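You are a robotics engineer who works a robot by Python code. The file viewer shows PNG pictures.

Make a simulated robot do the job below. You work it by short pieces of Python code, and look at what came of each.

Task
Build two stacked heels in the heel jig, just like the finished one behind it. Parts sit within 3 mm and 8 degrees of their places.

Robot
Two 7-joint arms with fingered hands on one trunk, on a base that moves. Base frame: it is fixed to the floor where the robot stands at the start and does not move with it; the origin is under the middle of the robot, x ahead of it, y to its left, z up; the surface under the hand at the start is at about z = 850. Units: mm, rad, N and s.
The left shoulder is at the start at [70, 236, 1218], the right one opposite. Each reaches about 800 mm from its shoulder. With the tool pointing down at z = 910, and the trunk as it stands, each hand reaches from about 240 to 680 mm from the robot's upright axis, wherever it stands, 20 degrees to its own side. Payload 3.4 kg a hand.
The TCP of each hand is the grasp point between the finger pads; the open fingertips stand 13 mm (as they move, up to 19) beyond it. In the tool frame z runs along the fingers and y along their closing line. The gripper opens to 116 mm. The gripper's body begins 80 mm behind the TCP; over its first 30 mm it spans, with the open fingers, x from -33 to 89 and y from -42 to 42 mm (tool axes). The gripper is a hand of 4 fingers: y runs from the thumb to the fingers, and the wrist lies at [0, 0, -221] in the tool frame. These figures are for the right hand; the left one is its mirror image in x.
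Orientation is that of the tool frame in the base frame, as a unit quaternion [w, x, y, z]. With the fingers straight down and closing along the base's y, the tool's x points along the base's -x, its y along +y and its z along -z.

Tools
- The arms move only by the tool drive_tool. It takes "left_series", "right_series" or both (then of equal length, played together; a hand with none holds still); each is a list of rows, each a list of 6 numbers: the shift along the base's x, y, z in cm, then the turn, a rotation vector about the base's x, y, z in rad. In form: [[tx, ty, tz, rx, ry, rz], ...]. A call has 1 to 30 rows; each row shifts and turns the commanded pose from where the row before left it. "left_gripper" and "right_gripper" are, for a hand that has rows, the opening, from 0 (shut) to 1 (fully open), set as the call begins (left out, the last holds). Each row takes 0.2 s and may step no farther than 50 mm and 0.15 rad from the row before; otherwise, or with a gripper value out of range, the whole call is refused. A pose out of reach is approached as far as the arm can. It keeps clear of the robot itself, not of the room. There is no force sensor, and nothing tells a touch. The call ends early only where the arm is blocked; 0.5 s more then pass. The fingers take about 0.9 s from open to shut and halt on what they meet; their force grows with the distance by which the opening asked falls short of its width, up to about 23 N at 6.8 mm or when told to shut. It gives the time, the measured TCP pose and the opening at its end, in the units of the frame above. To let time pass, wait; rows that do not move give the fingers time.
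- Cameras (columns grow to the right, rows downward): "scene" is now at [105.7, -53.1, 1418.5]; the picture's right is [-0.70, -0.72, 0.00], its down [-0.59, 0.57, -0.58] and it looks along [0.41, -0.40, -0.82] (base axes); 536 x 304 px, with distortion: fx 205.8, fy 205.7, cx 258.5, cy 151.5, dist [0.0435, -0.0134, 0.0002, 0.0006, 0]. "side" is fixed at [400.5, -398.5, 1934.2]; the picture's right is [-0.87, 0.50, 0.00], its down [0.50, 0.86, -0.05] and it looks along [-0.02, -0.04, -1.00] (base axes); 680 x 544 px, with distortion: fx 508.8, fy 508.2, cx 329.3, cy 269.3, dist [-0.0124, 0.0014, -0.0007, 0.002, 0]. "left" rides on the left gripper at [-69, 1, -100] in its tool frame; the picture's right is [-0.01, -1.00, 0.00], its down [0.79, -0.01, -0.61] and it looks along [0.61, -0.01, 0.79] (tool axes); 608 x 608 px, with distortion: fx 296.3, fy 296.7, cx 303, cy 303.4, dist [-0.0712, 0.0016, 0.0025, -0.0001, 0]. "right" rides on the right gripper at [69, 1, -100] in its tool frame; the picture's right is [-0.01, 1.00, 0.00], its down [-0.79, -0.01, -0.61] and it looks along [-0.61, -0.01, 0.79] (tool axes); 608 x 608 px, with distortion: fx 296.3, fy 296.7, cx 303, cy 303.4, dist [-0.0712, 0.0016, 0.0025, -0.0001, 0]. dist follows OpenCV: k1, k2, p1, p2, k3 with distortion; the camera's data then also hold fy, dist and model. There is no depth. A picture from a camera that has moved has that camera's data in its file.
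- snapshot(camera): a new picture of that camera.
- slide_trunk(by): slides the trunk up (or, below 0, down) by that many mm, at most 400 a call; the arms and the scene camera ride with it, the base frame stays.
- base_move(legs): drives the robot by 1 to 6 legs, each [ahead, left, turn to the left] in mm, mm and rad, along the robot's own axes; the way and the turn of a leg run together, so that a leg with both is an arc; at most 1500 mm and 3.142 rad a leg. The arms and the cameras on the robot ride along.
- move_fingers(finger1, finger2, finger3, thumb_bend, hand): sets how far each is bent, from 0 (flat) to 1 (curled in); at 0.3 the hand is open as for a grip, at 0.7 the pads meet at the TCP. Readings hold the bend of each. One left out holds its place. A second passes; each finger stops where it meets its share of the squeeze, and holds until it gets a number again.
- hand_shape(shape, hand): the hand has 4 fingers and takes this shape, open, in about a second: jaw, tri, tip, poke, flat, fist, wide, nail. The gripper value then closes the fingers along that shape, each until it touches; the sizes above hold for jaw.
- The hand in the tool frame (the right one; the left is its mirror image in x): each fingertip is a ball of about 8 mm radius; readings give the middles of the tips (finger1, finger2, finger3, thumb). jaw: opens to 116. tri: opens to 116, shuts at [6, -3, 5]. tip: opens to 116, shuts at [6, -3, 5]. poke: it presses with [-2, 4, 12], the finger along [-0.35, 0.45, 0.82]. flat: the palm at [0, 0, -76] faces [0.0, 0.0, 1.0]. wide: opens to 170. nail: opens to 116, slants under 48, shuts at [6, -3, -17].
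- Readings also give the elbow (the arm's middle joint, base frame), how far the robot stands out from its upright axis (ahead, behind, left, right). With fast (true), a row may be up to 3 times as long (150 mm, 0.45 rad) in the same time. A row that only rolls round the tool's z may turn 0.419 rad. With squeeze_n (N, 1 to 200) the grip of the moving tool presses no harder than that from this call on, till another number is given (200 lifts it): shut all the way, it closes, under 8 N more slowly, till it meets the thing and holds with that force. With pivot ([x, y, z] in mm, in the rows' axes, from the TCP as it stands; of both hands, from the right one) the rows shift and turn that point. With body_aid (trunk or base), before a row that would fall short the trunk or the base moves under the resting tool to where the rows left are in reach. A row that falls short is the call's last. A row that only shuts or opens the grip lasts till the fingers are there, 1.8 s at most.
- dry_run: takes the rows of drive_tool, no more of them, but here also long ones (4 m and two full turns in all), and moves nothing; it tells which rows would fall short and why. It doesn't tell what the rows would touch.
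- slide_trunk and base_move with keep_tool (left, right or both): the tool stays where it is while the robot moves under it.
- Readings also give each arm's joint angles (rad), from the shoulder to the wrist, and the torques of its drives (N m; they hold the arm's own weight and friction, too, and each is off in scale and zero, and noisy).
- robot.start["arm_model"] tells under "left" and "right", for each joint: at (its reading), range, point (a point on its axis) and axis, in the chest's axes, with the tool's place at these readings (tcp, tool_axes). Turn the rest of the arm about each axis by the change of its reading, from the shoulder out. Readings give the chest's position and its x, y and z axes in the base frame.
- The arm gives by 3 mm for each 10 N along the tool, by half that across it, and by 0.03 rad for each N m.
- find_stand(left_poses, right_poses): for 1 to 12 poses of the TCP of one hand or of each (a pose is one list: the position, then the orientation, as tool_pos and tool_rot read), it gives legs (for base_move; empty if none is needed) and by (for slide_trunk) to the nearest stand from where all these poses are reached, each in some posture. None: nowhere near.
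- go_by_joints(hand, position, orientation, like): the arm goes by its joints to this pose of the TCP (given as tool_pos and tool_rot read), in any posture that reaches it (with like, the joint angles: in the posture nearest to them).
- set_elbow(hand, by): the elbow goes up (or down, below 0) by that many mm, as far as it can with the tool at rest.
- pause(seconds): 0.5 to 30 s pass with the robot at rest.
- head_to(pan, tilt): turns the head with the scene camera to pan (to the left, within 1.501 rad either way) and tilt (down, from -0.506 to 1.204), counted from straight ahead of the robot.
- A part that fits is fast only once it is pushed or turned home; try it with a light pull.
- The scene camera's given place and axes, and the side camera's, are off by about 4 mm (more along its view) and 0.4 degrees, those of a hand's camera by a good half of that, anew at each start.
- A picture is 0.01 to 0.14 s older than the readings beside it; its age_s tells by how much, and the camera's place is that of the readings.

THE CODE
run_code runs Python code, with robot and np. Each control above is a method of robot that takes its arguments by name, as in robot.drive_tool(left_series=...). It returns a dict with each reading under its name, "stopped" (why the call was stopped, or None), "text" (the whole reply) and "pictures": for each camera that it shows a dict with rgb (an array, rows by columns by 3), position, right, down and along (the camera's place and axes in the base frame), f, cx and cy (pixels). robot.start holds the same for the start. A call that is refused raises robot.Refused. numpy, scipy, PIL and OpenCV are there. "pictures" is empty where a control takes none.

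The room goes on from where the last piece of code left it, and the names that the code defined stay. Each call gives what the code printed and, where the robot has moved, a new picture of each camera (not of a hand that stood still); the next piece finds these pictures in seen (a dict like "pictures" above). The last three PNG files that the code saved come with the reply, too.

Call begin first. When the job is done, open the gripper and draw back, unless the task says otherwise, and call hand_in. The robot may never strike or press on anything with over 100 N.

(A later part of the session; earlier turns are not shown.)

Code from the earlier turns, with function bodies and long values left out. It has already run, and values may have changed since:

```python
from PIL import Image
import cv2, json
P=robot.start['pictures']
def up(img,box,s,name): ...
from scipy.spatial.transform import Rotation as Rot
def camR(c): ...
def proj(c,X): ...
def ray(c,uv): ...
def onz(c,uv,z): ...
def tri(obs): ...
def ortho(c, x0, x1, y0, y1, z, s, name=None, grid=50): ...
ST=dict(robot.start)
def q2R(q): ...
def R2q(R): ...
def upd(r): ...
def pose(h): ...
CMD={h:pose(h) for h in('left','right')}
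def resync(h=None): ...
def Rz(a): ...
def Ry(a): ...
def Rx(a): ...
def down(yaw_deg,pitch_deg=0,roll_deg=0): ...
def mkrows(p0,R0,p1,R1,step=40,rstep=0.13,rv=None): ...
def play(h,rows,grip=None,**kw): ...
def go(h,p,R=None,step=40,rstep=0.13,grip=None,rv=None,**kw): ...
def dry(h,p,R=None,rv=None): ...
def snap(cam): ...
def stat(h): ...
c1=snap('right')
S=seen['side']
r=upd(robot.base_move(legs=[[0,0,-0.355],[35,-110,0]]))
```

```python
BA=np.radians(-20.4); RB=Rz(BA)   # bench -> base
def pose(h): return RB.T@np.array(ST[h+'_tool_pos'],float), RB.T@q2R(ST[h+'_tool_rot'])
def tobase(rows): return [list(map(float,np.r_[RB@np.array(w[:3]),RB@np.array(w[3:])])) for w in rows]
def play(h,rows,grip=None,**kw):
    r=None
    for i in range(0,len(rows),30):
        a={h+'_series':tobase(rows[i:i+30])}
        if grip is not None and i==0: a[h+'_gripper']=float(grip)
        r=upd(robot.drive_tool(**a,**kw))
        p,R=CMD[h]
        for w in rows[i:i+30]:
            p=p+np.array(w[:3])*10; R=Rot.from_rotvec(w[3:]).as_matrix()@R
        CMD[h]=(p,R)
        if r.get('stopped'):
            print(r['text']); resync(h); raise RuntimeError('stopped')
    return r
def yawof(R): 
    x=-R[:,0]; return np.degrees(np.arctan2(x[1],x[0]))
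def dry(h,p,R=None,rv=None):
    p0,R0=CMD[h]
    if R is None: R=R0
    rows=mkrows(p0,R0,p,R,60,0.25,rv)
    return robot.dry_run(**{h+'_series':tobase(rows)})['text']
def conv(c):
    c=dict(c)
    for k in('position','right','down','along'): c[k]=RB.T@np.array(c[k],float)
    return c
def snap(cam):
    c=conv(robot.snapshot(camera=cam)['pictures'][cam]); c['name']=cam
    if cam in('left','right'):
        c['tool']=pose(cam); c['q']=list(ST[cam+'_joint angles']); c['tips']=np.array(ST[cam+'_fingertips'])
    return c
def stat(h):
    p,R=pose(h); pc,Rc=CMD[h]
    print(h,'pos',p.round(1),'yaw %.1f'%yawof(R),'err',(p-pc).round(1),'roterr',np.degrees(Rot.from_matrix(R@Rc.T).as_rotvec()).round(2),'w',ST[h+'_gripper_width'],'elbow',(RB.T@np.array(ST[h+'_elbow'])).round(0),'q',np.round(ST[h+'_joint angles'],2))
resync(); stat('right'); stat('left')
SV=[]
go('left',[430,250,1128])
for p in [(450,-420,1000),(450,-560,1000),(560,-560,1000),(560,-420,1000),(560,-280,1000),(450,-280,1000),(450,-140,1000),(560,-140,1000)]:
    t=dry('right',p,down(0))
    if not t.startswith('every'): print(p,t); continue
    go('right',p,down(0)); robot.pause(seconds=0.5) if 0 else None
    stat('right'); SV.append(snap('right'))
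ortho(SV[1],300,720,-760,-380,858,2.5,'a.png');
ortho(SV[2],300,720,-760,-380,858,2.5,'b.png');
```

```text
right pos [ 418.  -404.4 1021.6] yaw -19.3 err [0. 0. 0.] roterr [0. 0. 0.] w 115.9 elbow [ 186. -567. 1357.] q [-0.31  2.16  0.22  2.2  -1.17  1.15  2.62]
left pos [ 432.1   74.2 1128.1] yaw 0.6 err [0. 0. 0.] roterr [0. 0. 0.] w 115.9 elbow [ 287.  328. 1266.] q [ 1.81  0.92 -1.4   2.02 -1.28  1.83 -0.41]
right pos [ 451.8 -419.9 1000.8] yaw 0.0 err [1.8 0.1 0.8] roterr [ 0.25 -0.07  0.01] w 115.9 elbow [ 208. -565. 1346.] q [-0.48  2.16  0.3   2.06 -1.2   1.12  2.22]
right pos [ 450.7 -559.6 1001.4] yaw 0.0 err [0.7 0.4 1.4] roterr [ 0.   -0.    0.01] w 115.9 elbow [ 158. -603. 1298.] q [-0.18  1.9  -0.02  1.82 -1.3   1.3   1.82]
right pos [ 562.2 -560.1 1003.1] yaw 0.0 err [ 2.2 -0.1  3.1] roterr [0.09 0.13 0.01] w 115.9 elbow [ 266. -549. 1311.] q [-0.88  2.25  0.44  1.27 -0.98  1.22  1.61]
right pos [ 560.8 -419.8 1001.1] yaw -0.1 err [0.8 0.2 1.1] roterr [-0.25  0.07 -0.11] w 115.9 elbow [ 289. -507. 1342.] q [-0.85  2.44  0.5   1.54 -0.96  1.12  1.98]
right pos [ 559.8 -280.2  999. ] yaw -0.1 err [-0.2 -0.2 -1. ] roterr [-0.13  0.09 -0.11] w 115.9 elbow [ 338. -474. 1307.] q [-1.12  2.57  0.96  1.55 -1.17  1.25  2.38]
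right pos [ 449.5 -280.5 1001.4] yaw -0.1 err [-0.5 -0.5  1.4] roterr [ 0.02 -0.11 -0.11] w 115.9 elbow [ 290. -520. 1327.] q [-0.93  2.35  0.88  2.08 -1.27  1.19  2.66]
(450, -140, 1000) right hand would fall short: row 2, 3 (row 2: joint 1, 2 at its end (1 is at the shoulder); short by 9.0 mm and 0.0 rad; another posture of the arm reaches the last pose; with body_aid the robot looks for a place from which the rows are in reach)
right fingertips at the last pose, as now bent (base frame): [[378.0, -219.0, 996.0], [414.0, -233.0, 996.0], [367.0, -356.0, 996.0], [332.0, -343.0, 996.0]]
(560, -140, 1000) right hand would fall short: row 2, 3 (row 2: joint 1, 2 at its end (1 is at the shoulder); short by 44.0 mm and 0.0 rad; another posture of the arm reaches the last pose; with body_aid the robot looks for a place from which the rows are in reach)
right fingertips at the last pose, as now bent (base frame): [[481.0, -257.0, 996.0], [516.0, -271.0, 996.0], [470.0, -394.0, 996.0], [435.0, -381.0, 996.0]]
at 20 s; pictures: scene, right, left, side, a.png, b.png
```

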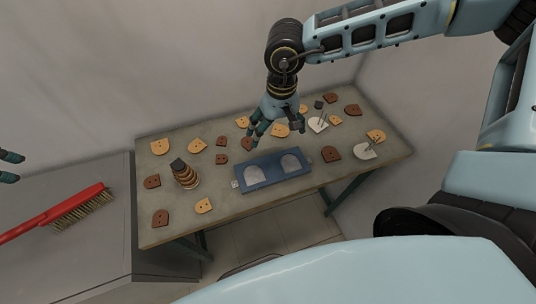

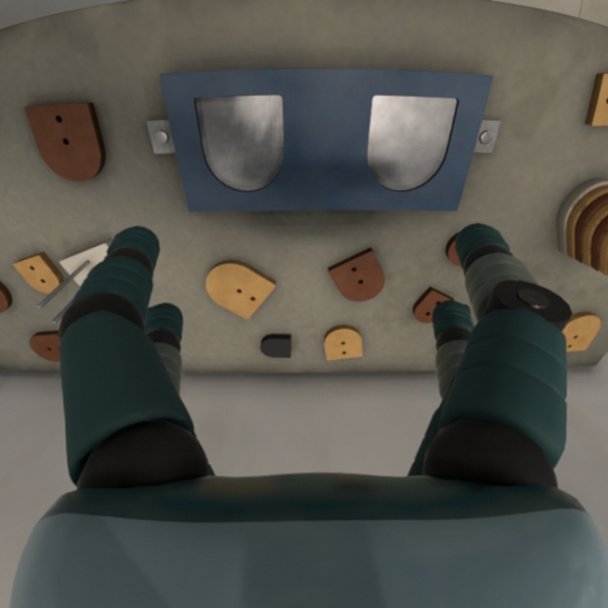

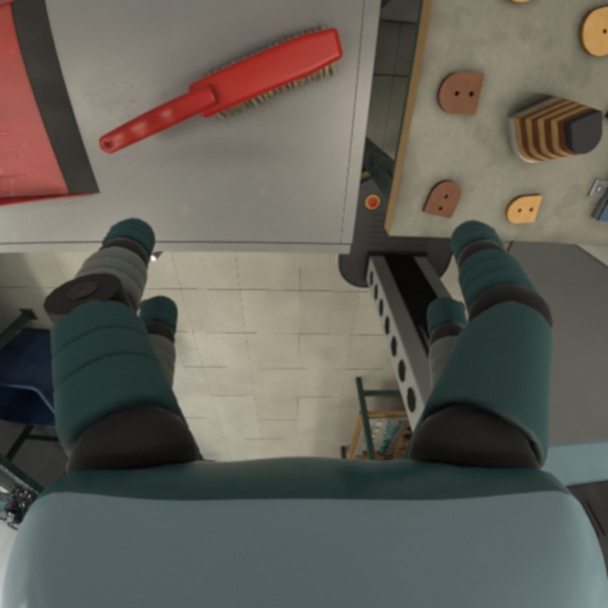

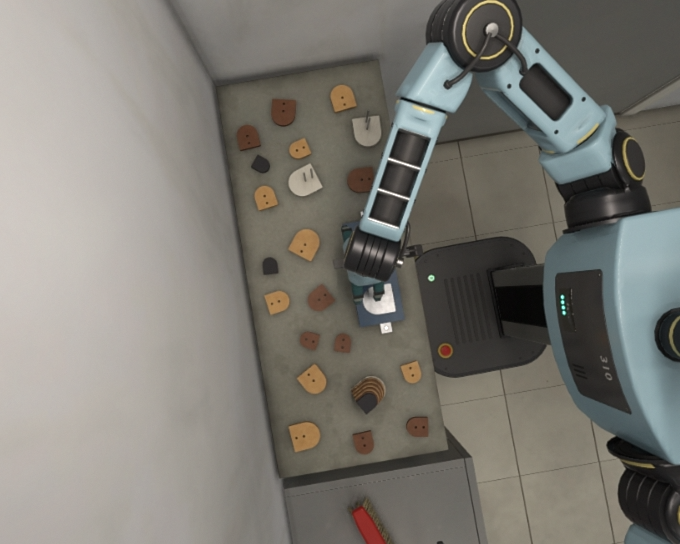

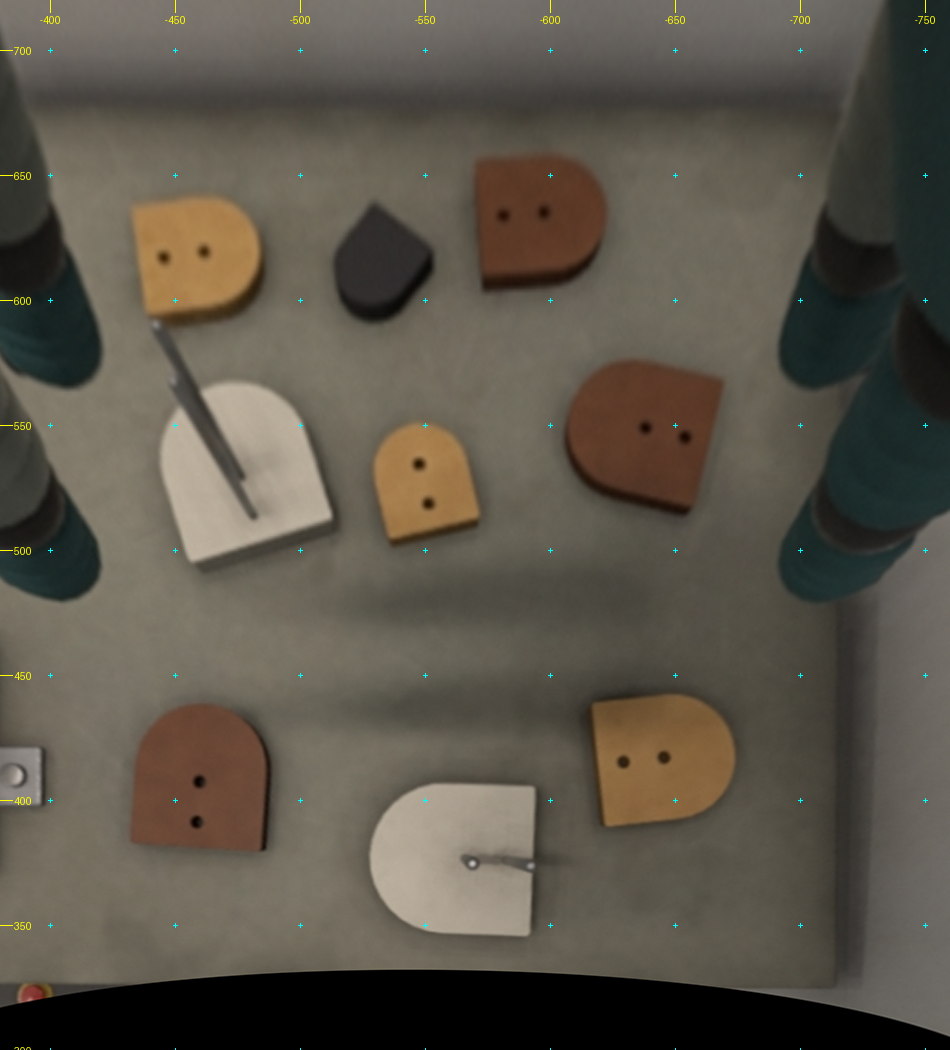

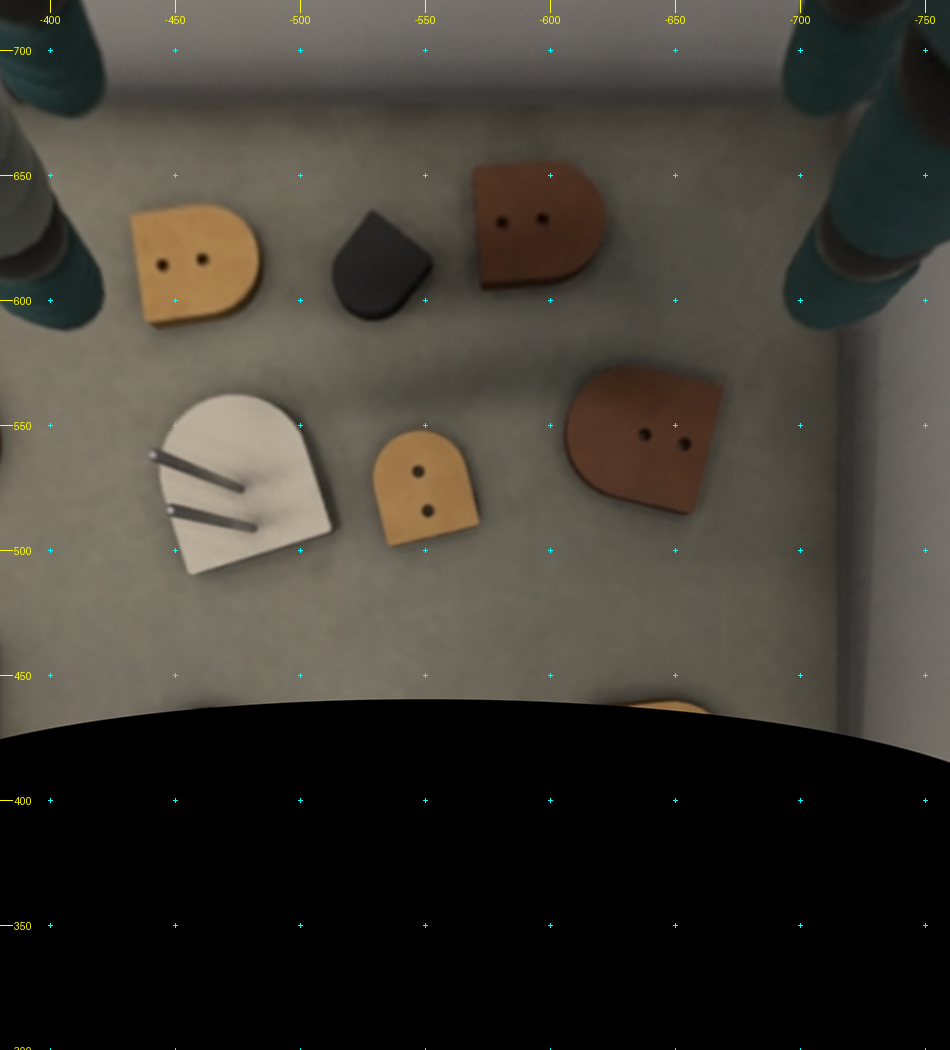

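```python
ortho(SV[0],300,720,-760,-200,858,2,'a.png');
s0=conv(P['side']); s1=conv(seen['side'])
a=ortho(s0,300,720,-760,160,858,1.3); b=ortho(s1,300,720,-760,160,858,1.3)
Image.fromarray(np.vstack([a,b])).save('b.png')
```

```text
at 20 s; pictures: a.png, b.png
```

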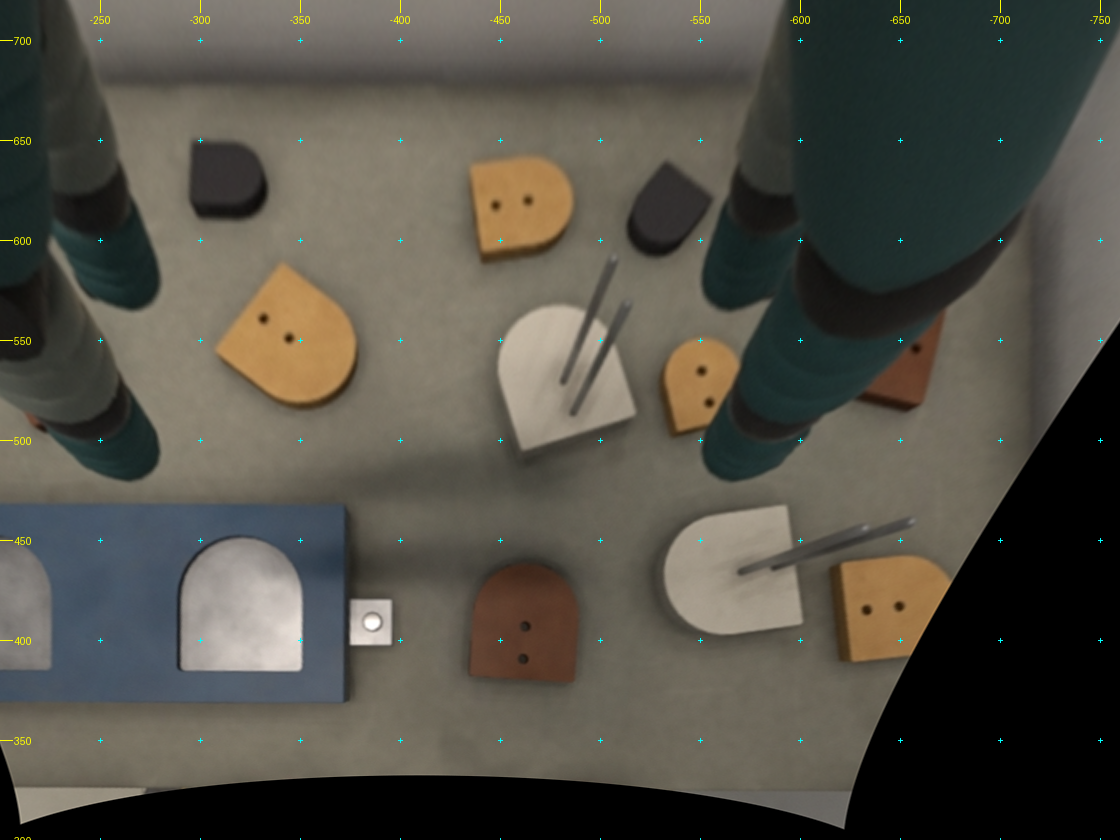

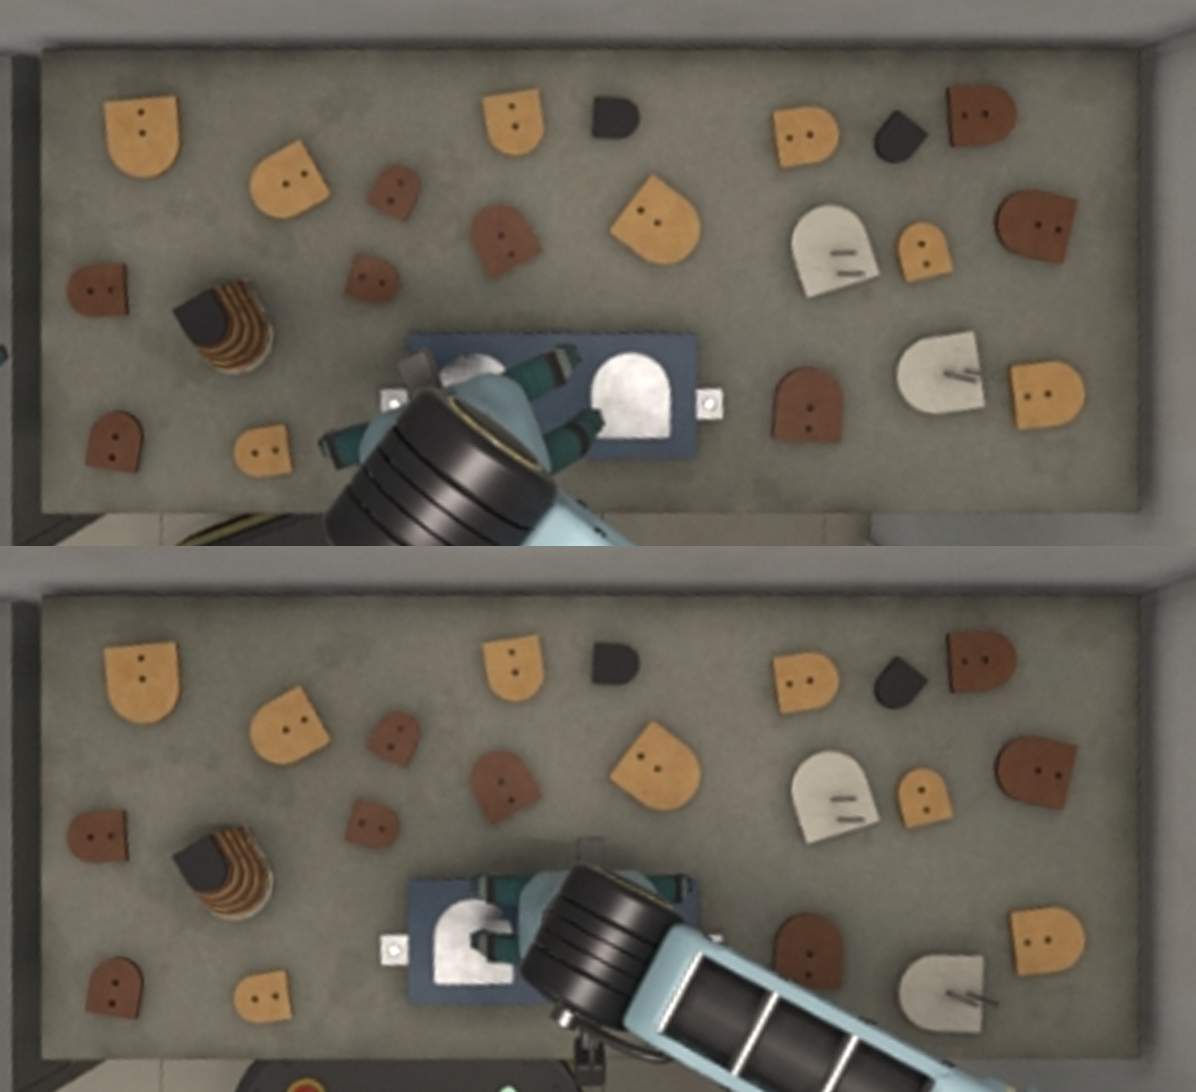

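```python
AM=robot.start['arm_model']
def chest():
    return RB.T@np.array(ST['chest position']), RB.T@np.array(ST['chest axes'])
def fk(h,q,ch=None,full=False):
    m=AM[h]; R=np.eye(3); t=np.zeros(3); pts=[]; axs=[]
    for i in range(7):
        a=np.array(m['axis'][i]); a/=np.linalg.norm(a); p=np.array(m['point'][i])
        pts.append(R@p+t); axs.append(R@a)
        Ri=Rot.from_rotvec(a*(q[i]-m['at'][i])).as_matrix()
        t=t+R@(p-Ri@p); R=R@Ri
    cp,cR=ch if ch is not None else chest()
    p=cp+cR@(R@np.array(m['tcp'])+t); Rt=cR@R@np.array(m['tool_axes'])
    if full: return p,Rt,cp+np.array(pts)@cR.T,np.array(axs)@cR.T
    return p,Rt
print(ST['chest axes']); print(chest())
for h in('right','left'):
    p,R,pts,ax=fk(h,ST[h+'_joint angles'],full=True); print(p,pose(h)[0]); print(R.round(3)); print(pts)
```

```text
[[0.9411, -0.3382, -0.0023], [0.3382, 0.9411, -0.0007], [0.0024, -0.0001, 1.0]]
(array([  39. , -108.3, 1216.9]), array([[ 0.76, -0.65, -0.  ],
       [ 0.65,  0.76, -0.  ],
       [ 0.  , -0.  ,  1.  ]]))
[ 463.56   21.26 1004.57] [ 449.47 -280.52 1001.4 ]
[[-0.77 -0.64  0.  ]
 [-0.64  0.77  0.  ]
 [-0.   -0.   -1.  ]]
[[ 198.33 -192.88 1217.58]
 [ 241.48 -244.   1217.68]
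 [ 314.3  -258.57 1252.62]
 [ 492.05 -265.53 1328.85]
 [ 500.1  -168.39 1301.44]
 [ 461.63   19.84 1225.96]
 [ 462.11   20.19 1170.96]]
[ 110.6   418.83 1130.7 ] [ 431.31  249.7  1128.6 ]
[[-0.76 -0.65 -0.  ]
 [-0.65  0.76 -0.  ]
 [ 0.   -0.   -1.  ]]
[[ -19.95   65.72 1217.04]
 [ -63.1   116.85 1216.94]
 [-101.84  189.13 1219.88]
 [-168.7   369.86 1238.23]
 [ -82.31  404.41 1278.16]
 [ 109.84  418.4  1352.1 ]
 [ 110.    418.51 1297.1 ]]
at 20 s; pictures: none, as the robot has not moved
```

```python
def chest():
    return RB.T@np.array(ST['chest position']), RB.T@np.array(ST['chest axes']).T
for h in('right','left'):
    p,R,pts,ax=fk(h,ST[h+'_joint angles'],full=True); print(p,pose(h)[0]); print(pts)
from scipy.optimize import least_squares
def ik(h,p,R,q0,ch=None,w=0.02,ez=None):
    lo,hi=np.array(AM[h]['range']).T
    ch=ch or chest()
    def f(q):
        pp,RR,pts,_=fk(h,q,ch,True)
        e=np.r_[(pp-p)/100,Rot.from_matrix(RR@R.T).as_rotvec()*3,w*(q-q0)]
        if ez is not None: e=np.r_[e,(pts[3][2]-ez)/500]
        return e
    s=least_squares(f,np.clip(q0,lo+1e-3,hi-1e-3),bounds=(lo,hi))
    pp,RR,pts,_=fk(h,s.x,ch,True)
    return s.x,np.linalg.norm(pp-p),pts
q0=np.array(ST['right_joint angles'])
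for tgt in [(400,-200,930),(400,-320,930),(630,-597,865),(416,-648,865),(505,-125,865),(572,-143,865),(371,-42,865),(579,-60,865)]:
    q=q0.copy()
    for ez in(1300,1220,1150,1080):
        q,e,pts=ik('right',np.array(tgt,float),down(90),q,w=0.005,ez=ez)
        print(tgt,ez,q.round(2),round(e,1),pts[3].round(0))
```

```text
[ 447.91 -278.76 1002.76] [ 449.47 -280.52 1001.4 ]
[[ 108.04 -274.95 1217.36]
 [ 108.78 -341.85 1217.51]
 [ 155.83 -399.41 1252.26]
 [ 288.85 -517.88 1327.95]
 [ 356.77 -448.09 1300.17]
 [ 446.55 -278.49 1224.15]
 [ 446.89 -278.55 1169.16]]
[ 429.34  252.62 1128.63] [ 431.31  249.7  1128.6 ]
[[ 104.3    63.44 1216.63]
 [ 103.56  130.33 1216.48]
 [ 119.71  210.75 1219.29]
 [ 183.27  392.7  1237.23]
 [ 272.08  364.39 1276.76]
 [ 429.53  252.92 1350.03]
 [ 429.46  252.86 1295.03]]
(400, -200, 930) 1300 [-1.15  2.57  0.94  2.15 -1.47  1.04  1.45] 5.2 [ 338. -469. 1301.]
(400, -200, 930) 1220 [-1.15  2.57  0.94  2.15 -1.47  1.04  1.45] 5.2 [ 338. -469. 1301.]
(400, -200, 930) 1150 [-1.15  2.57  0.94  2.15 -1.47  1.04  1.45] 5.2 [ 338. -469. 1301.]
(400, -200, 930) 1080 [-1.15  2.57  0.93  2.15 -1.47  1.04  1.45] 5.2 [ 338. -469. 1301.]
(400, -320, 930) 1300 [-0.95  2.19  0.66  2.26 -1.53  1.05  1.15] 0.0 [ 266. -552. 1300.]
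(400, -320, 930) 1220 [-1.15  2.08  0.88  2.26 -1.61  1.19  1.15] 0.8 [ 258. -568. 1263.]
(400, -320, 930) 1150 [-1.15  2.07  0.88  2.27 -1.62  1.19  1.14] 2.1 [ 256. -570. 1262.]
(400, -320, 930) 1080 [-1.15  2.06  0.88  2.27 -1.62  1.19  1.14] 3.5 [ 253. -572. 1261.]
(630, -597, 865) 1300 [-1.15  2.57  0.02  1.07 -0.3   0.79 -0.32] 52.3 [ 332. -488. 1285.]
(630, -597, 865) 1220 [-1.15  2.57  0.02  1.07 -0.3   0.79 -0.32] 52.3 [ 332. -488. 1285.]
(630, -597, 865) 1150 [-1.15  2.56  0.02  1.07 -0.32  0.79 -0.32] 52.3 [ 331. -489. 1285.]
(630, -597, 865) 1080 [-1.15  2.55  0.04  1.07 -0.33  0.79 -0.31] 52.4 [ 330. -491. 1284.]
(416, -648, 865) 1300 [-0.65  2.06 -0.24  1.54 -0.92  0.74 -0.2 ] 0.0 [ 208. -585. 1300.]
(416, -648, 865) 1220 [-0.43  1.63 -0.03  1.54 -1.49  1.11 -0.03] 0.0 [ 144. -615. 1220.]
(416, -648, 865) 1150 [-0.3   1.33  0.12  1.54 -1.79  1.38 -0.05] 0.0 [ 121. -608. 1150.]
(416, -648, 865) 1080 [-0.14  1.03  0.27  1.54 -2.1   1.64 -0.15] 0.0 [ 119. -580. 1080.]
(505, -125, 865) 1300 [-1.15  2.57  0.84  1.98 -1.43  0.81  1.24] 99.9 [ 338. -470. 1298.]
(505, -125, 865) 1220 [-1.15  2.57  0.83  1.97 -1.43  0.8   1.24] 99.8 [ 338. -470. 1298.]
(505, -125, 865) 1150 [-1.15  2.57  0.83  1.97 -1.43  0.8   1.24] 99.8 [ 338. -470. 1298.]
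(505, -125, 865) 1080 [-1.15  2.57  0.83  1.97 -1.43  0.8   1.24] 99.8 [ 338. -470. 1298.]
(572, -143, 865) 1300 [-1.15  2.57  0.81  1.83 -1.34  0.79  1.07] 112.4 [ 338. -471. 1298.]
(572, -143, 865) 1220 [-1.15  2.57  0.81  1.83 -1.34  0.79  1.07] 112.3 [ 338. -471. 1298.]
(572, -143, 865) 1150 [-1.15  2.57  0.81  1.83 -1.34  0.79  1.07] 112.3 [ 338. -471. 1298.]
(572, -143, 865) 1080 [-1.15  2.57  0.81  1.83 -1.34  0.79  1.07] 112.3 [ 338. -471. 1298.]
(371, -42, 865) 1300 [-1.15  2.57  0.92  2.29 -1.59  0.8   1.62] 130.8 [ 338. -469. 1300.]
(371, -42, 865) 1220 [-1.15  2.57  0.92  2.29 -1.59  0.8   1.62] 130.8 [ 338. -469. 1300.]
(371, -42, 865) 1150 [-1.15  2.57  0.92  2.29 -1.59  0.8   1.62] 130.7 [ 338. -469. 1300.]
(371, -42, 865) 1080 [-1.15  2.57  0.92  2.29 -1.59  0.8   1.62] 130.7 [ 338. -469. 1300.]
(579, -60, 865) 1300 [-1.15  2.57  0.88  1.89 -1.38  0.76  1.17] 163.1 [ 338. -470. 1299.]
(579, -60, 865) 1220 [-1.15  2.57  0.88  1.89 -1.38  0.76  1.17] 163.1 [ 338. -470. 1299.]
(579, -60, 865) 1150 [-1.15  2.57  0.88  1.89 -1.38  0.76  1.17] 163.0 [ 338. -470. 1299.]
(579, -60, 865) 1080 [-1.15  2.57  0.88  1.89 -1.38  0.76  1.17] 163.0 [ 338. -470. 1299.]
at 20 s; pictures: none, as the robot has not moved
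```

```python
rng=np.random.default_rng(0)
lo,hi=np.array(AM['right']['range']).T
sols=[]
for i in range(60):
    q,e,pts=ik('right',np.array([420,-270,960.]),down(90),lo+(hi-lo)*rng.random(7),w=0.001)
    if e<1 and np.linalg.norm(Rot.from_matrix(fk('right',q)[1]@down(90).T).as_rotvec())<0.01: sols.append((q,pts[3]))
for q,el in sorted(sols,key=lambda s:(np.sign(s[0][5]),s[0][0])): print(q.round(2),el.round(0))
```

```text
[-1.15  2.28  1.    2.17  1.67 -1.21 -1.91] [ 297. -531. 1284.]
[ 0.69  0.72 -0.74  2.17  1.11 -2.01 -2.06] [ 266. -506. 1063.]
[ 0.69  0.72 -0.74  2.17  1.11 -2.01 -2.06] [ 266. -506. 1063.]
[ 0.94  0.87 -1.02  2.17  1.27 -1.82 -1.98] [ 278. -533. 1114.]
[ 1.99  0.86 -2.14  2.17  1.67 -1.21 -1.91] [ 297. -531. 1283.]
[ 2.19  0.74 -2.37  2.17  1.79 -1.05 -1.94] [ 297. -510. 1326.]
[-1.11  2.3   0.96  2.17 -1.46  1.18  1.22] [ 297. -528. 1292.]
[-1.05  2.33  0.89  2.17 -1.42  1.13  1.22] [ 297. -522. 1304.]
[-0.96  2.39  0.79  2.17 -1.37  1.06  1.2 ] [ 297. -512. 1323.]
[-0.93  2.42  0.75  2.17 -1.34  1.02  1.19] [ 297. -506. 1332.]
[-0.78  2.57  0.58  2.17 -1.19  0.86  1.13] [ 294. -475. 1370.]
[ 0.69  0.72 -0.74  2.17 -2.03  2.01  1.08] [ 266. -507. 1063.]
[ 1.34  0.95 -1.44  2.17 -1.72  1.59  1.22] [ 288. -547. 1179.]
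[ 1.49  0.96 -1.61  2.17 -1.66  1.5   1.23] [ 291. -547. 1203.]
[ 1.58  0.95 -1.71  2.17 -1.63  1.46  1.23] [ 293. -546. 1216.]
[ 1.63  0.95 -1.75  2.17 -1.62  1.43  1.23] [ 293. -546. 1223.]
[ 2.12  0.79 -2.28  2.17 -1.4   1.11  1.21] [ 297. -519. 1310.]
[ 2.29  0.65 -2.48  2.17 -1.27  0.94  1.17] [ 296. -492. 1352.]
[ 2.36  0.57 -2.57  2.17 -1.19  0.86  1.13] [ 294. -475. 1371.]
[ 2.36  0.57 -2.57  2.17 -1.19  0.86  1.13] [ 294. -475. 1371.]
at 20 s; pictures: none, as the robot has not moved
```

```python
go('right',[400,-350,1120],down(60)); stat('right')
r=upd(robot.base_move(legs=[[15,75,0]])); resync(); stat('right'); print(ST['robot x, y, heading'],chest()[0],ST['stands out'])
qa=np.array(ST['right_joint angles'])
p0,R0=pose('right')
qb,e,pts=ik('right',p0,R0,np.array([1.49,0.96,-1.61,2.17,-1.66,1.5,1.23]),w=0.005,ez=1230); print(qb,e,pts[3])
for s in np.linspace(0,1,11):
    p,R,pts,_=fk('right',qa+(qb-qa)*s,full=True); print(round(s,1),p.round(0),pts[3].round(0),pts[5].round(0),R[:,2].round(2))
```

```text
right pos [ 399.7 -350.8 1120.6] yaw 60.2 err [-0.3 -0.8  0.6] roterr [0.34 0.13 0.17] w 115.9 elbow [ 202. -583. 1315.] q [-0.64  1.99  1.    2.19 -1.11  1.62  1.48]
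right pos [ 414.4 -275.2 1120.5] yaw 60.0 err [0. 0. 0.] roterr [0. 0. 0.] w 115.9 elbow [ 216. -509. 1318.] q [-0.64  1.99  1.    2.19 -1.11  1.62  1.48]
[36.8, -49.7, -0.35] [  52.8   -34.67 1217.1 ] [495.0, 263.0, 562.0, 548.0]
[ 1.57  1.18 -1.13  2.19 -1.3   1.91  1.59] 0.0011257867457682461 [ 252.06 -510.46 1230.03]
0.0 [ 412. -273. 1124.] [ 217. -507. 1316.] [ 411. -274. 1345.] [-0. -0. -1.]
0.1 [ 411. -310. 1129.] [ 188. -519. 1310.] [ 406. -309. 1351.] [ 0.02 -0.01 -1.  ]
0.2 [ 406. -336. 1131.] [ 165. -528. 1297.] [ 399. -341. 1352.] [ 0.03  0.01 -1.  ]
0.3 [ 401. -352. 1128.] [ 150. -535. 1277.] [ 393. -365. 1348.] [ 0.03  0.06 -1.  ]
0.4 [ 398. -357. 1122.] [ 145. -540. 1255.] [ 391. -381. 1342.] [ 0.03  0.11 -0.99]
0.5 [ 398. -352. 1116.] [ 150. -541. 1233.] [ 392. -386. 1334.] [ 0.02  0.15 -0.99]
0.6 [ 400. -339. 1111.] [ 163. -540. 1216.] [ 397. -381. 1329.] [ 0.01  0.18 -0.98]
0.7 [ 404. -322. 1109.] [ 182. -536. 1205.] [ 404. -365. 1327.] [-0.    0.19 -0.98]
0.8 [ 408. -303. 1111.] [ 206. -530. 1204.] [ 410. -341. 1329.] [-0.02  0.16 -0.99]
0.9 [ 411. -287. 1114.] [ 230. -521. 1212.] [ 414. -311. 1334.] [-0.02  0.1  -0.99]
1.0 [ 414. -275. 1120.] [ 252. -510. 1230.] [ 414. -278. 1342.] [-0.  0. -1.]
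at 24 s; pictures: scene, right, left, side
```

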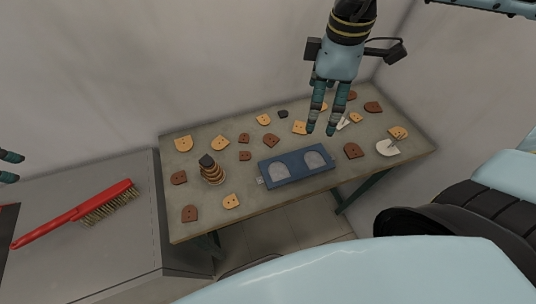

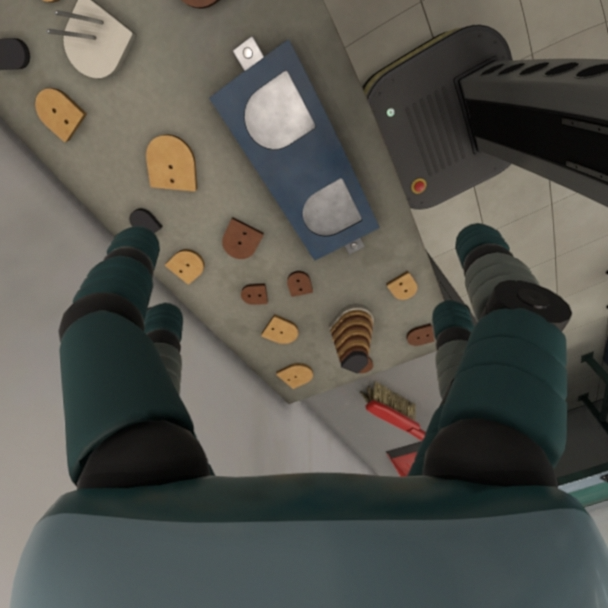

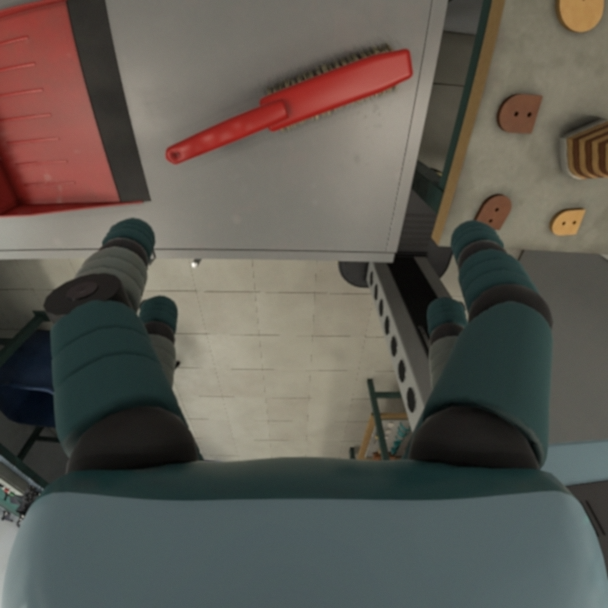

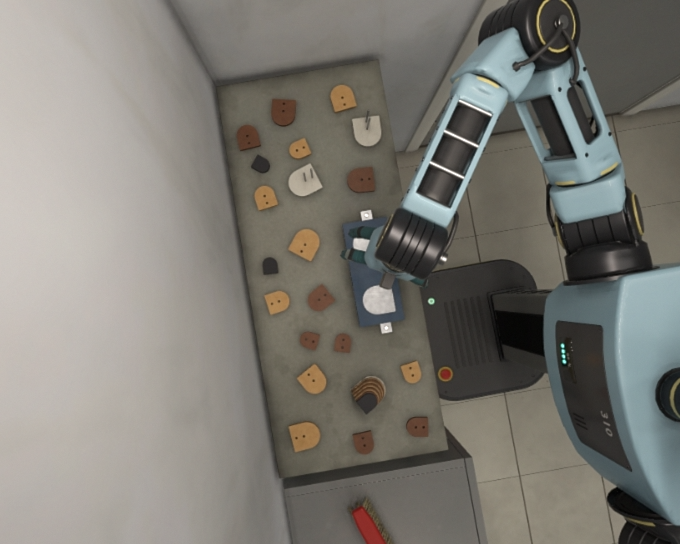

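```python
def gojoints(h,p,R,like):
    r=upd(robot.go_by_joints(hand=h,position=list(map(float,RB@np.array(p,float))),orientation=list(map(float,R2q(RB@R))),like=list(map(float,like))))
    resync(h); return r
gojoints('right',p0,R0,qb); stat('right')
def settle(h,n=2): play(h,[[0,0,0,0,0,0]]*n)
SV2=[]
for p,yaw in [((450,-280,1010),0),((450,-140,1010),0),((450,0,1020),0),((560,0,1020),0),((560,-140,1010),0),((560,-280,1000),0),((520,-200,1000),60),((520,-100,1000),90),((480,-150,1000),140),((450,-150,1000),180),((450,-300,1000),180)]:
    t=dry('right',p,down(yaw))
    if not t.startswith('every'): print(p,t); continue
    go('right',p,down(yaw)); settle('right')
    stat('right'); SV2.append(snap('right'))
ortho(SV2[2],330,700,-200,160,862,2.5,'a.png');
ortho(SV2[4],400,700,-330,100,862,2.5,'b.png');
```

```text
right pos [ 415.4 -275.6 1120.2] yaw 60.1 err [0. 0. 0.] roterr [0. 0. 0.] w 115.9 elbow [ 255. -511. 1232.] q [ 1.49  1.18 -1.08  2.21 -1.33  1.92  1.6 ]
right pos [ 449.7 -281.6 1009.9] yaw -0.1 err [-0.3 -1.6 -0.1] roterr [-0.11 -0.02 -0.11] w 115.9 elbow [ 253. -514. 1198.] q [ 1.3   1.19 -1.24  2.16 -1.61  1.69  2.53]
right pos [ 450.3 -140.1 1011.4] yaw 0.0 err [ 0.3 -0.1  1.4] roterr [-0.09 -0.13  0.01] w 115.9 elbow [ 344. -424. 1184.] q [ 1.38  0.71 -1.32  2.06 -1.65  1.74  2.9 ]
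right pos [ 452.4   -0.6 1019.2] yaw -0.1 err [ 2.4 -0.6 -0.8] roterr [-0.11 -0.02 -0.11] w 115.9 elbow [ 386. -280. 1139.] q [ 1.23  0.15 -1.17  1.72 -1.88  1.94  3.02]
right pos [ 559.3   -0.  1019.1] yaw -0.1 err [-0.7 -0.  -0.9] roterr [-0.11 -0.02 -0.11] w 115.9 elbow [ 394. -252. 1189.] q [ 1.41  0.06 -1.27  1.19 -1.83  1.78  2.66]
right pos [ 559.2 -140.5 1011.7] yaw 0.0 err [-0.8 -0.5  1.7] roterr [ 0.02 -0.11  0.01] w 115.9 elbow [ 370. -377. 1173.] q [ 1.33  0.51 -1.22  1.56 -1.79  1.79  2.57]
right pos [ 557.8 -280.7 1000.5] yaw 0.0 err [-2.2 -0.7  0.5] roterr [ 0.02 -0.11  0.01] w 115.9 elbow [ 313. -461. 1174.] q [ 1.26  0.88 -1.16  1.66 -1.75  1.75  2.31]
right pos [ 518.1 -199.4 1002.1] yaw 59.7 err [-1.9  0.6  2.1] roterr [-0.09 -0.07 -0.34] w 115.9 elbow [ 333. -440. 1169.] q [ 1.28  0.77 -1.22  1.83 -1.74  1.76  1.54]
right pos [ 520.1 -100.  1001. ] yaw 89.9 err [0.1 0.  1. ] roterr [ 0.13  0.19 -0.12] w 115.9 elbow [ 375. -366. 1174.] q [ 1.34  0.47 -1.29  1.68 -1.76  1.76  1.18]
right pos [ 478.7 -149.3  999.8] yaw 140.0 err [-1.3  0.7 -0.2] roterr [ 0.11 -0.02 -0.01] w 115.9 elbow [ 346. -423. 1174.] q [ 1.32  0.7  -1.3   1.95 -1.71  1.74  0.35]
right pos [ 448.5 -149.6 1000.2] yaw 179.8 err [-1.5  0.4  0.2] roterr [-0.07 -0.25 -0.22] w 115.9 elbow [ 338. -433. 1174.] q [ 1.33  0.75 -1.31  2.07 -1.69  1.73 -0.26]
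right pos [ 448.1 -300.   999.5] yaw 179.8 err [-1.9 -0.  -0.5] roterr [-0.13  0.09 -0.22] w 115.9 elbow [ 236. -522. 1200.] q [ 1.26  1.24 -1.23  2.15 -1.64  1.66 -0.67]
at 51 s; pictures: scene, right, side, a.png, b.png
```

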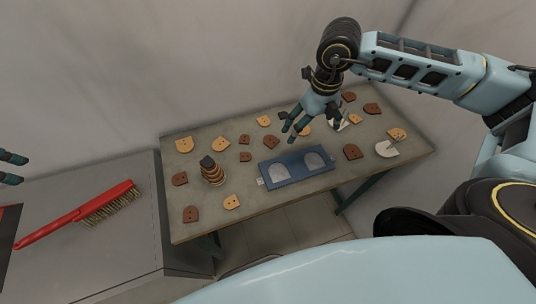

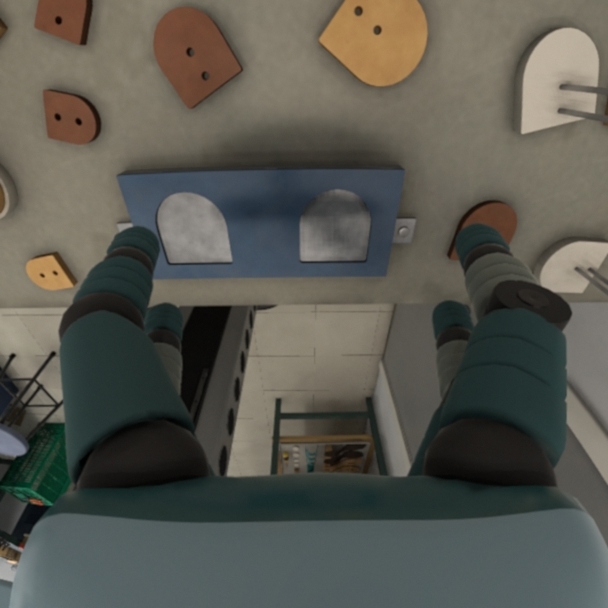

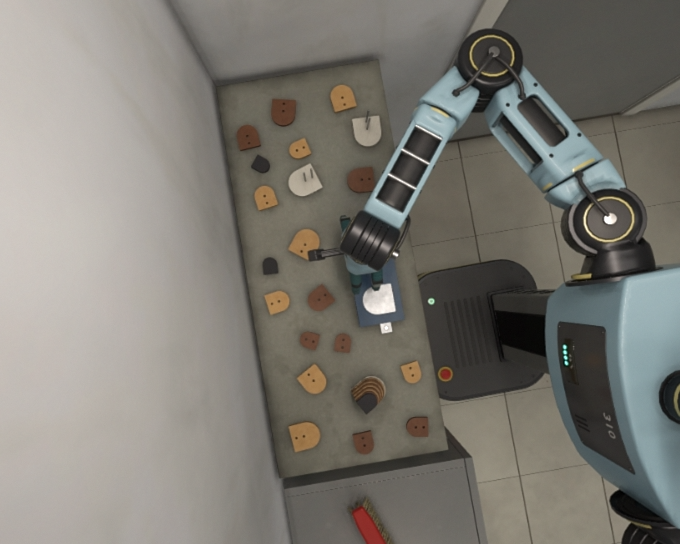

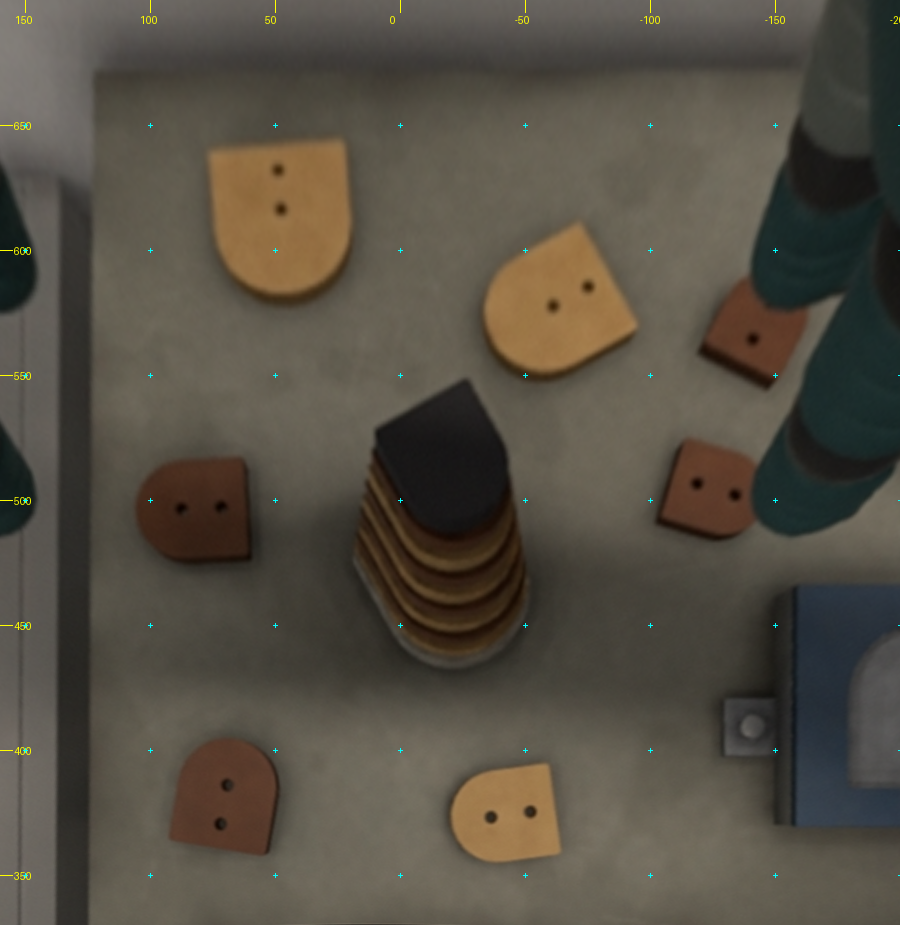

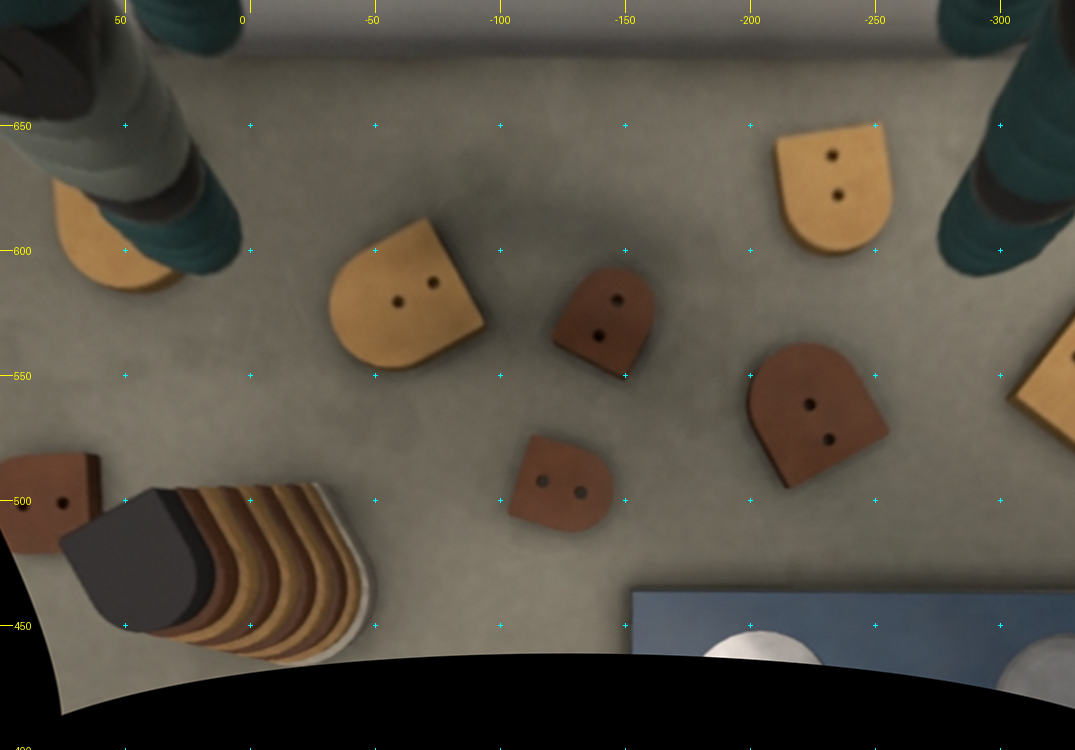

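```python
from scipy import ndimage as ndi
# holes: first = near the flat side, second = toward the round side
H0={'T1a':[(635,49),(620,48)],'T3a':[(587,-73),(579,-59)],'B6a':[(497,72),(497,88)],'B6b':[(370,72),(386,69)],'T7a':[(375,-52),(373,-36)],
'B8a':[(507,-117),(503,-132)],'B8b':[(566,-140),(580,-147)],'B4a':[(524,-231),(538,-224)],'T5a':[(638,-233),(622,-235)],'T1b':[(558,-330),(548,-342)],
'T5b':[(614,-445),(616,-461)],'B4b':[(631,-581),(632,-597)],'B2a':[(542,-654),(546,-638)],'T7b':[(516,-551),(531,-547)],'T3b':[(414,-629),(416,-645)],'B2b':[(391,-459),(407,-460)]}
def patch(c,O,ex,ey,hw,hh,s):
    a=np.arange(-hw*s,hw*s+1)/s; b=np.arange(-hh*s,hh*s+1)/s
    A,B=np.meshgrid(a,b)
    X=np.asarray(O,float)+A[...,None]*np.asarray(ex,float)+B[...,None]*np.asarray(ey,float)
    uv=proj(c,X).astype(np.float32)
    im=cv2.remap(c['rgb'].astype(np.float32),uv[...,0],uv[...,1],cv2.INTER_CUBIC,borderValue=(-1,-1,-1))
    return im,A,B
def findholes(c,h1,h2,search=7,n=(0,0,1),dbg=False):
    h1=np.array(h1,float);h2=np.array(h2,float); O=(h1+h2)/2; ex=(h2-h1); d=np.linalg.norm(ex); ex/=d; ey=np.cross(n,ex); s=5
    im,A,B=patch(c,O,ex,ey,16+search,8+search,s)
    g=im[...,0]*0.7+im[...,1]*0.3
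    lg=np.log(np.maximum(g,3))
    resp=ndi.gaussian_filter(lg,3.5*s)-ndi.gaussian_filter(lg,1.2*s)
    k=int(round(d/2*s))
    pr=np.minimum(np.roll(resp,k,1),np.roll(resp,-k,1)); pr[(abs(A)>search)|(abs(B)>search)]=-9
    i,j=np.unravel_index(pr.argmax(),pr.shape)
    if pr[i,j]<0.12: return None
    out=[]
    for sg in(-1,1):
        a,b=A[i,j]+sg*d/2,B[i,j]
        for it in range(5):
            r=np.hypot(A-a,B-b); ring=(r>4.0)&(r<5.5)
            col=np.median(im[ring],0); bg=np.median(g[ring])
            if col[0]<col[2]*1.35 or im[r<5.5].min()<-0.5 or np.std(g[ring])>0.12*bg: return None
            mn=np.percentile(g[r<1.5],50); dep=(bg-g)/(bg-mn+1e-6)
            w=np.clip((dep-0.2)/0.4,0,1)*(r<4.2)
            if w.sum()<5: return None
            a,b=(w*A).sum()/w.sum(),(w*B).sum()/w.sum()
        dia=2*np.sqrt(((dep>0.5)&(r<4.2)).sum()/np.pi)/s
        X=O+a*ex+b*ey
        out.append((X,proj(c,X),dia))
    return out
VIEWS=[(c,0) for c in SV]+[(c,1) for c in SV2]
names=list(H0); OBS=[]
for vi,(c,g) in enumerate(VIEWS):
    got=[]
    for ni,nm in enumerate(names):
        h=[np.r_[x,862.] for x in H0[nm]]
        uv=proj(c,h[0])
        if not(15<uv[0]<593 and 15<uv[1]<450): continue
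        if ray(c,uv)[0][2]>-0.62: continue
        o=findholes(c,*h)
        if o is None: continue
        got.append(nm)
        for k in(0,1): OBS.append((vi,2*ni+k,o[k][1],o[k][2]))
    p,R=c['tool']; print(vi,got,(R.T@(c['position']-p)).round(1))
print(len(OBS),np.median([o[3] for o in OBS]))
```

```text
0 ['T5b', 'T3b', 'B2b'] [  70.8    1.3 -101.9]
1 ['T5b', 'B4b', 'T3b'] [  69.4    1.6 -101.6]
2 ['B2a', 'T7b'] [  72.1    0.2 -100.5]
3 ['T5b', 'T7b'] [  69.5    1.6 -100.7]
4 ['B4a', 'T5a', 'T1b'] [  70.4    1.1 -102.6]
5 ['T5a', 'T7b'] [ 68.7  -0.1 -99.8]
6 ['T5a', 'T7b'] [  70.4    1.1 -102.5]
7 ['T3a', 'T7a', 'T5a'] [  69.9    0.6 -100.3]
8 ['T1a', 'T3a', 'B6b', 'T7a'] [  70.5    0.9 -101.1]
9 ['B6a', 'T5a'] [  68.9    1.4 -102.9]
10 ['B8a'] [  70.1    1.3 -101.7]
11 ['B4a', 'T1b'] [  69.6    2.2 -101.8]
12 ['B4a', 'T5a', 'T1b'] [ 69.4  -0.7 -99.7]
13 ['B8b'] [  68.5    0.  -101.1]
14 ['T7a', 'B8b', 'B4a'] [  68.6   -1.3 -101.1]
15 ['B8a'] [  70.     0.5 -101.9]
16 ['B4a'] [  68.2   -0.6 -101.3]
76 4.771322988424144
at 51 s; pictures: none, as the robot has not moved
```

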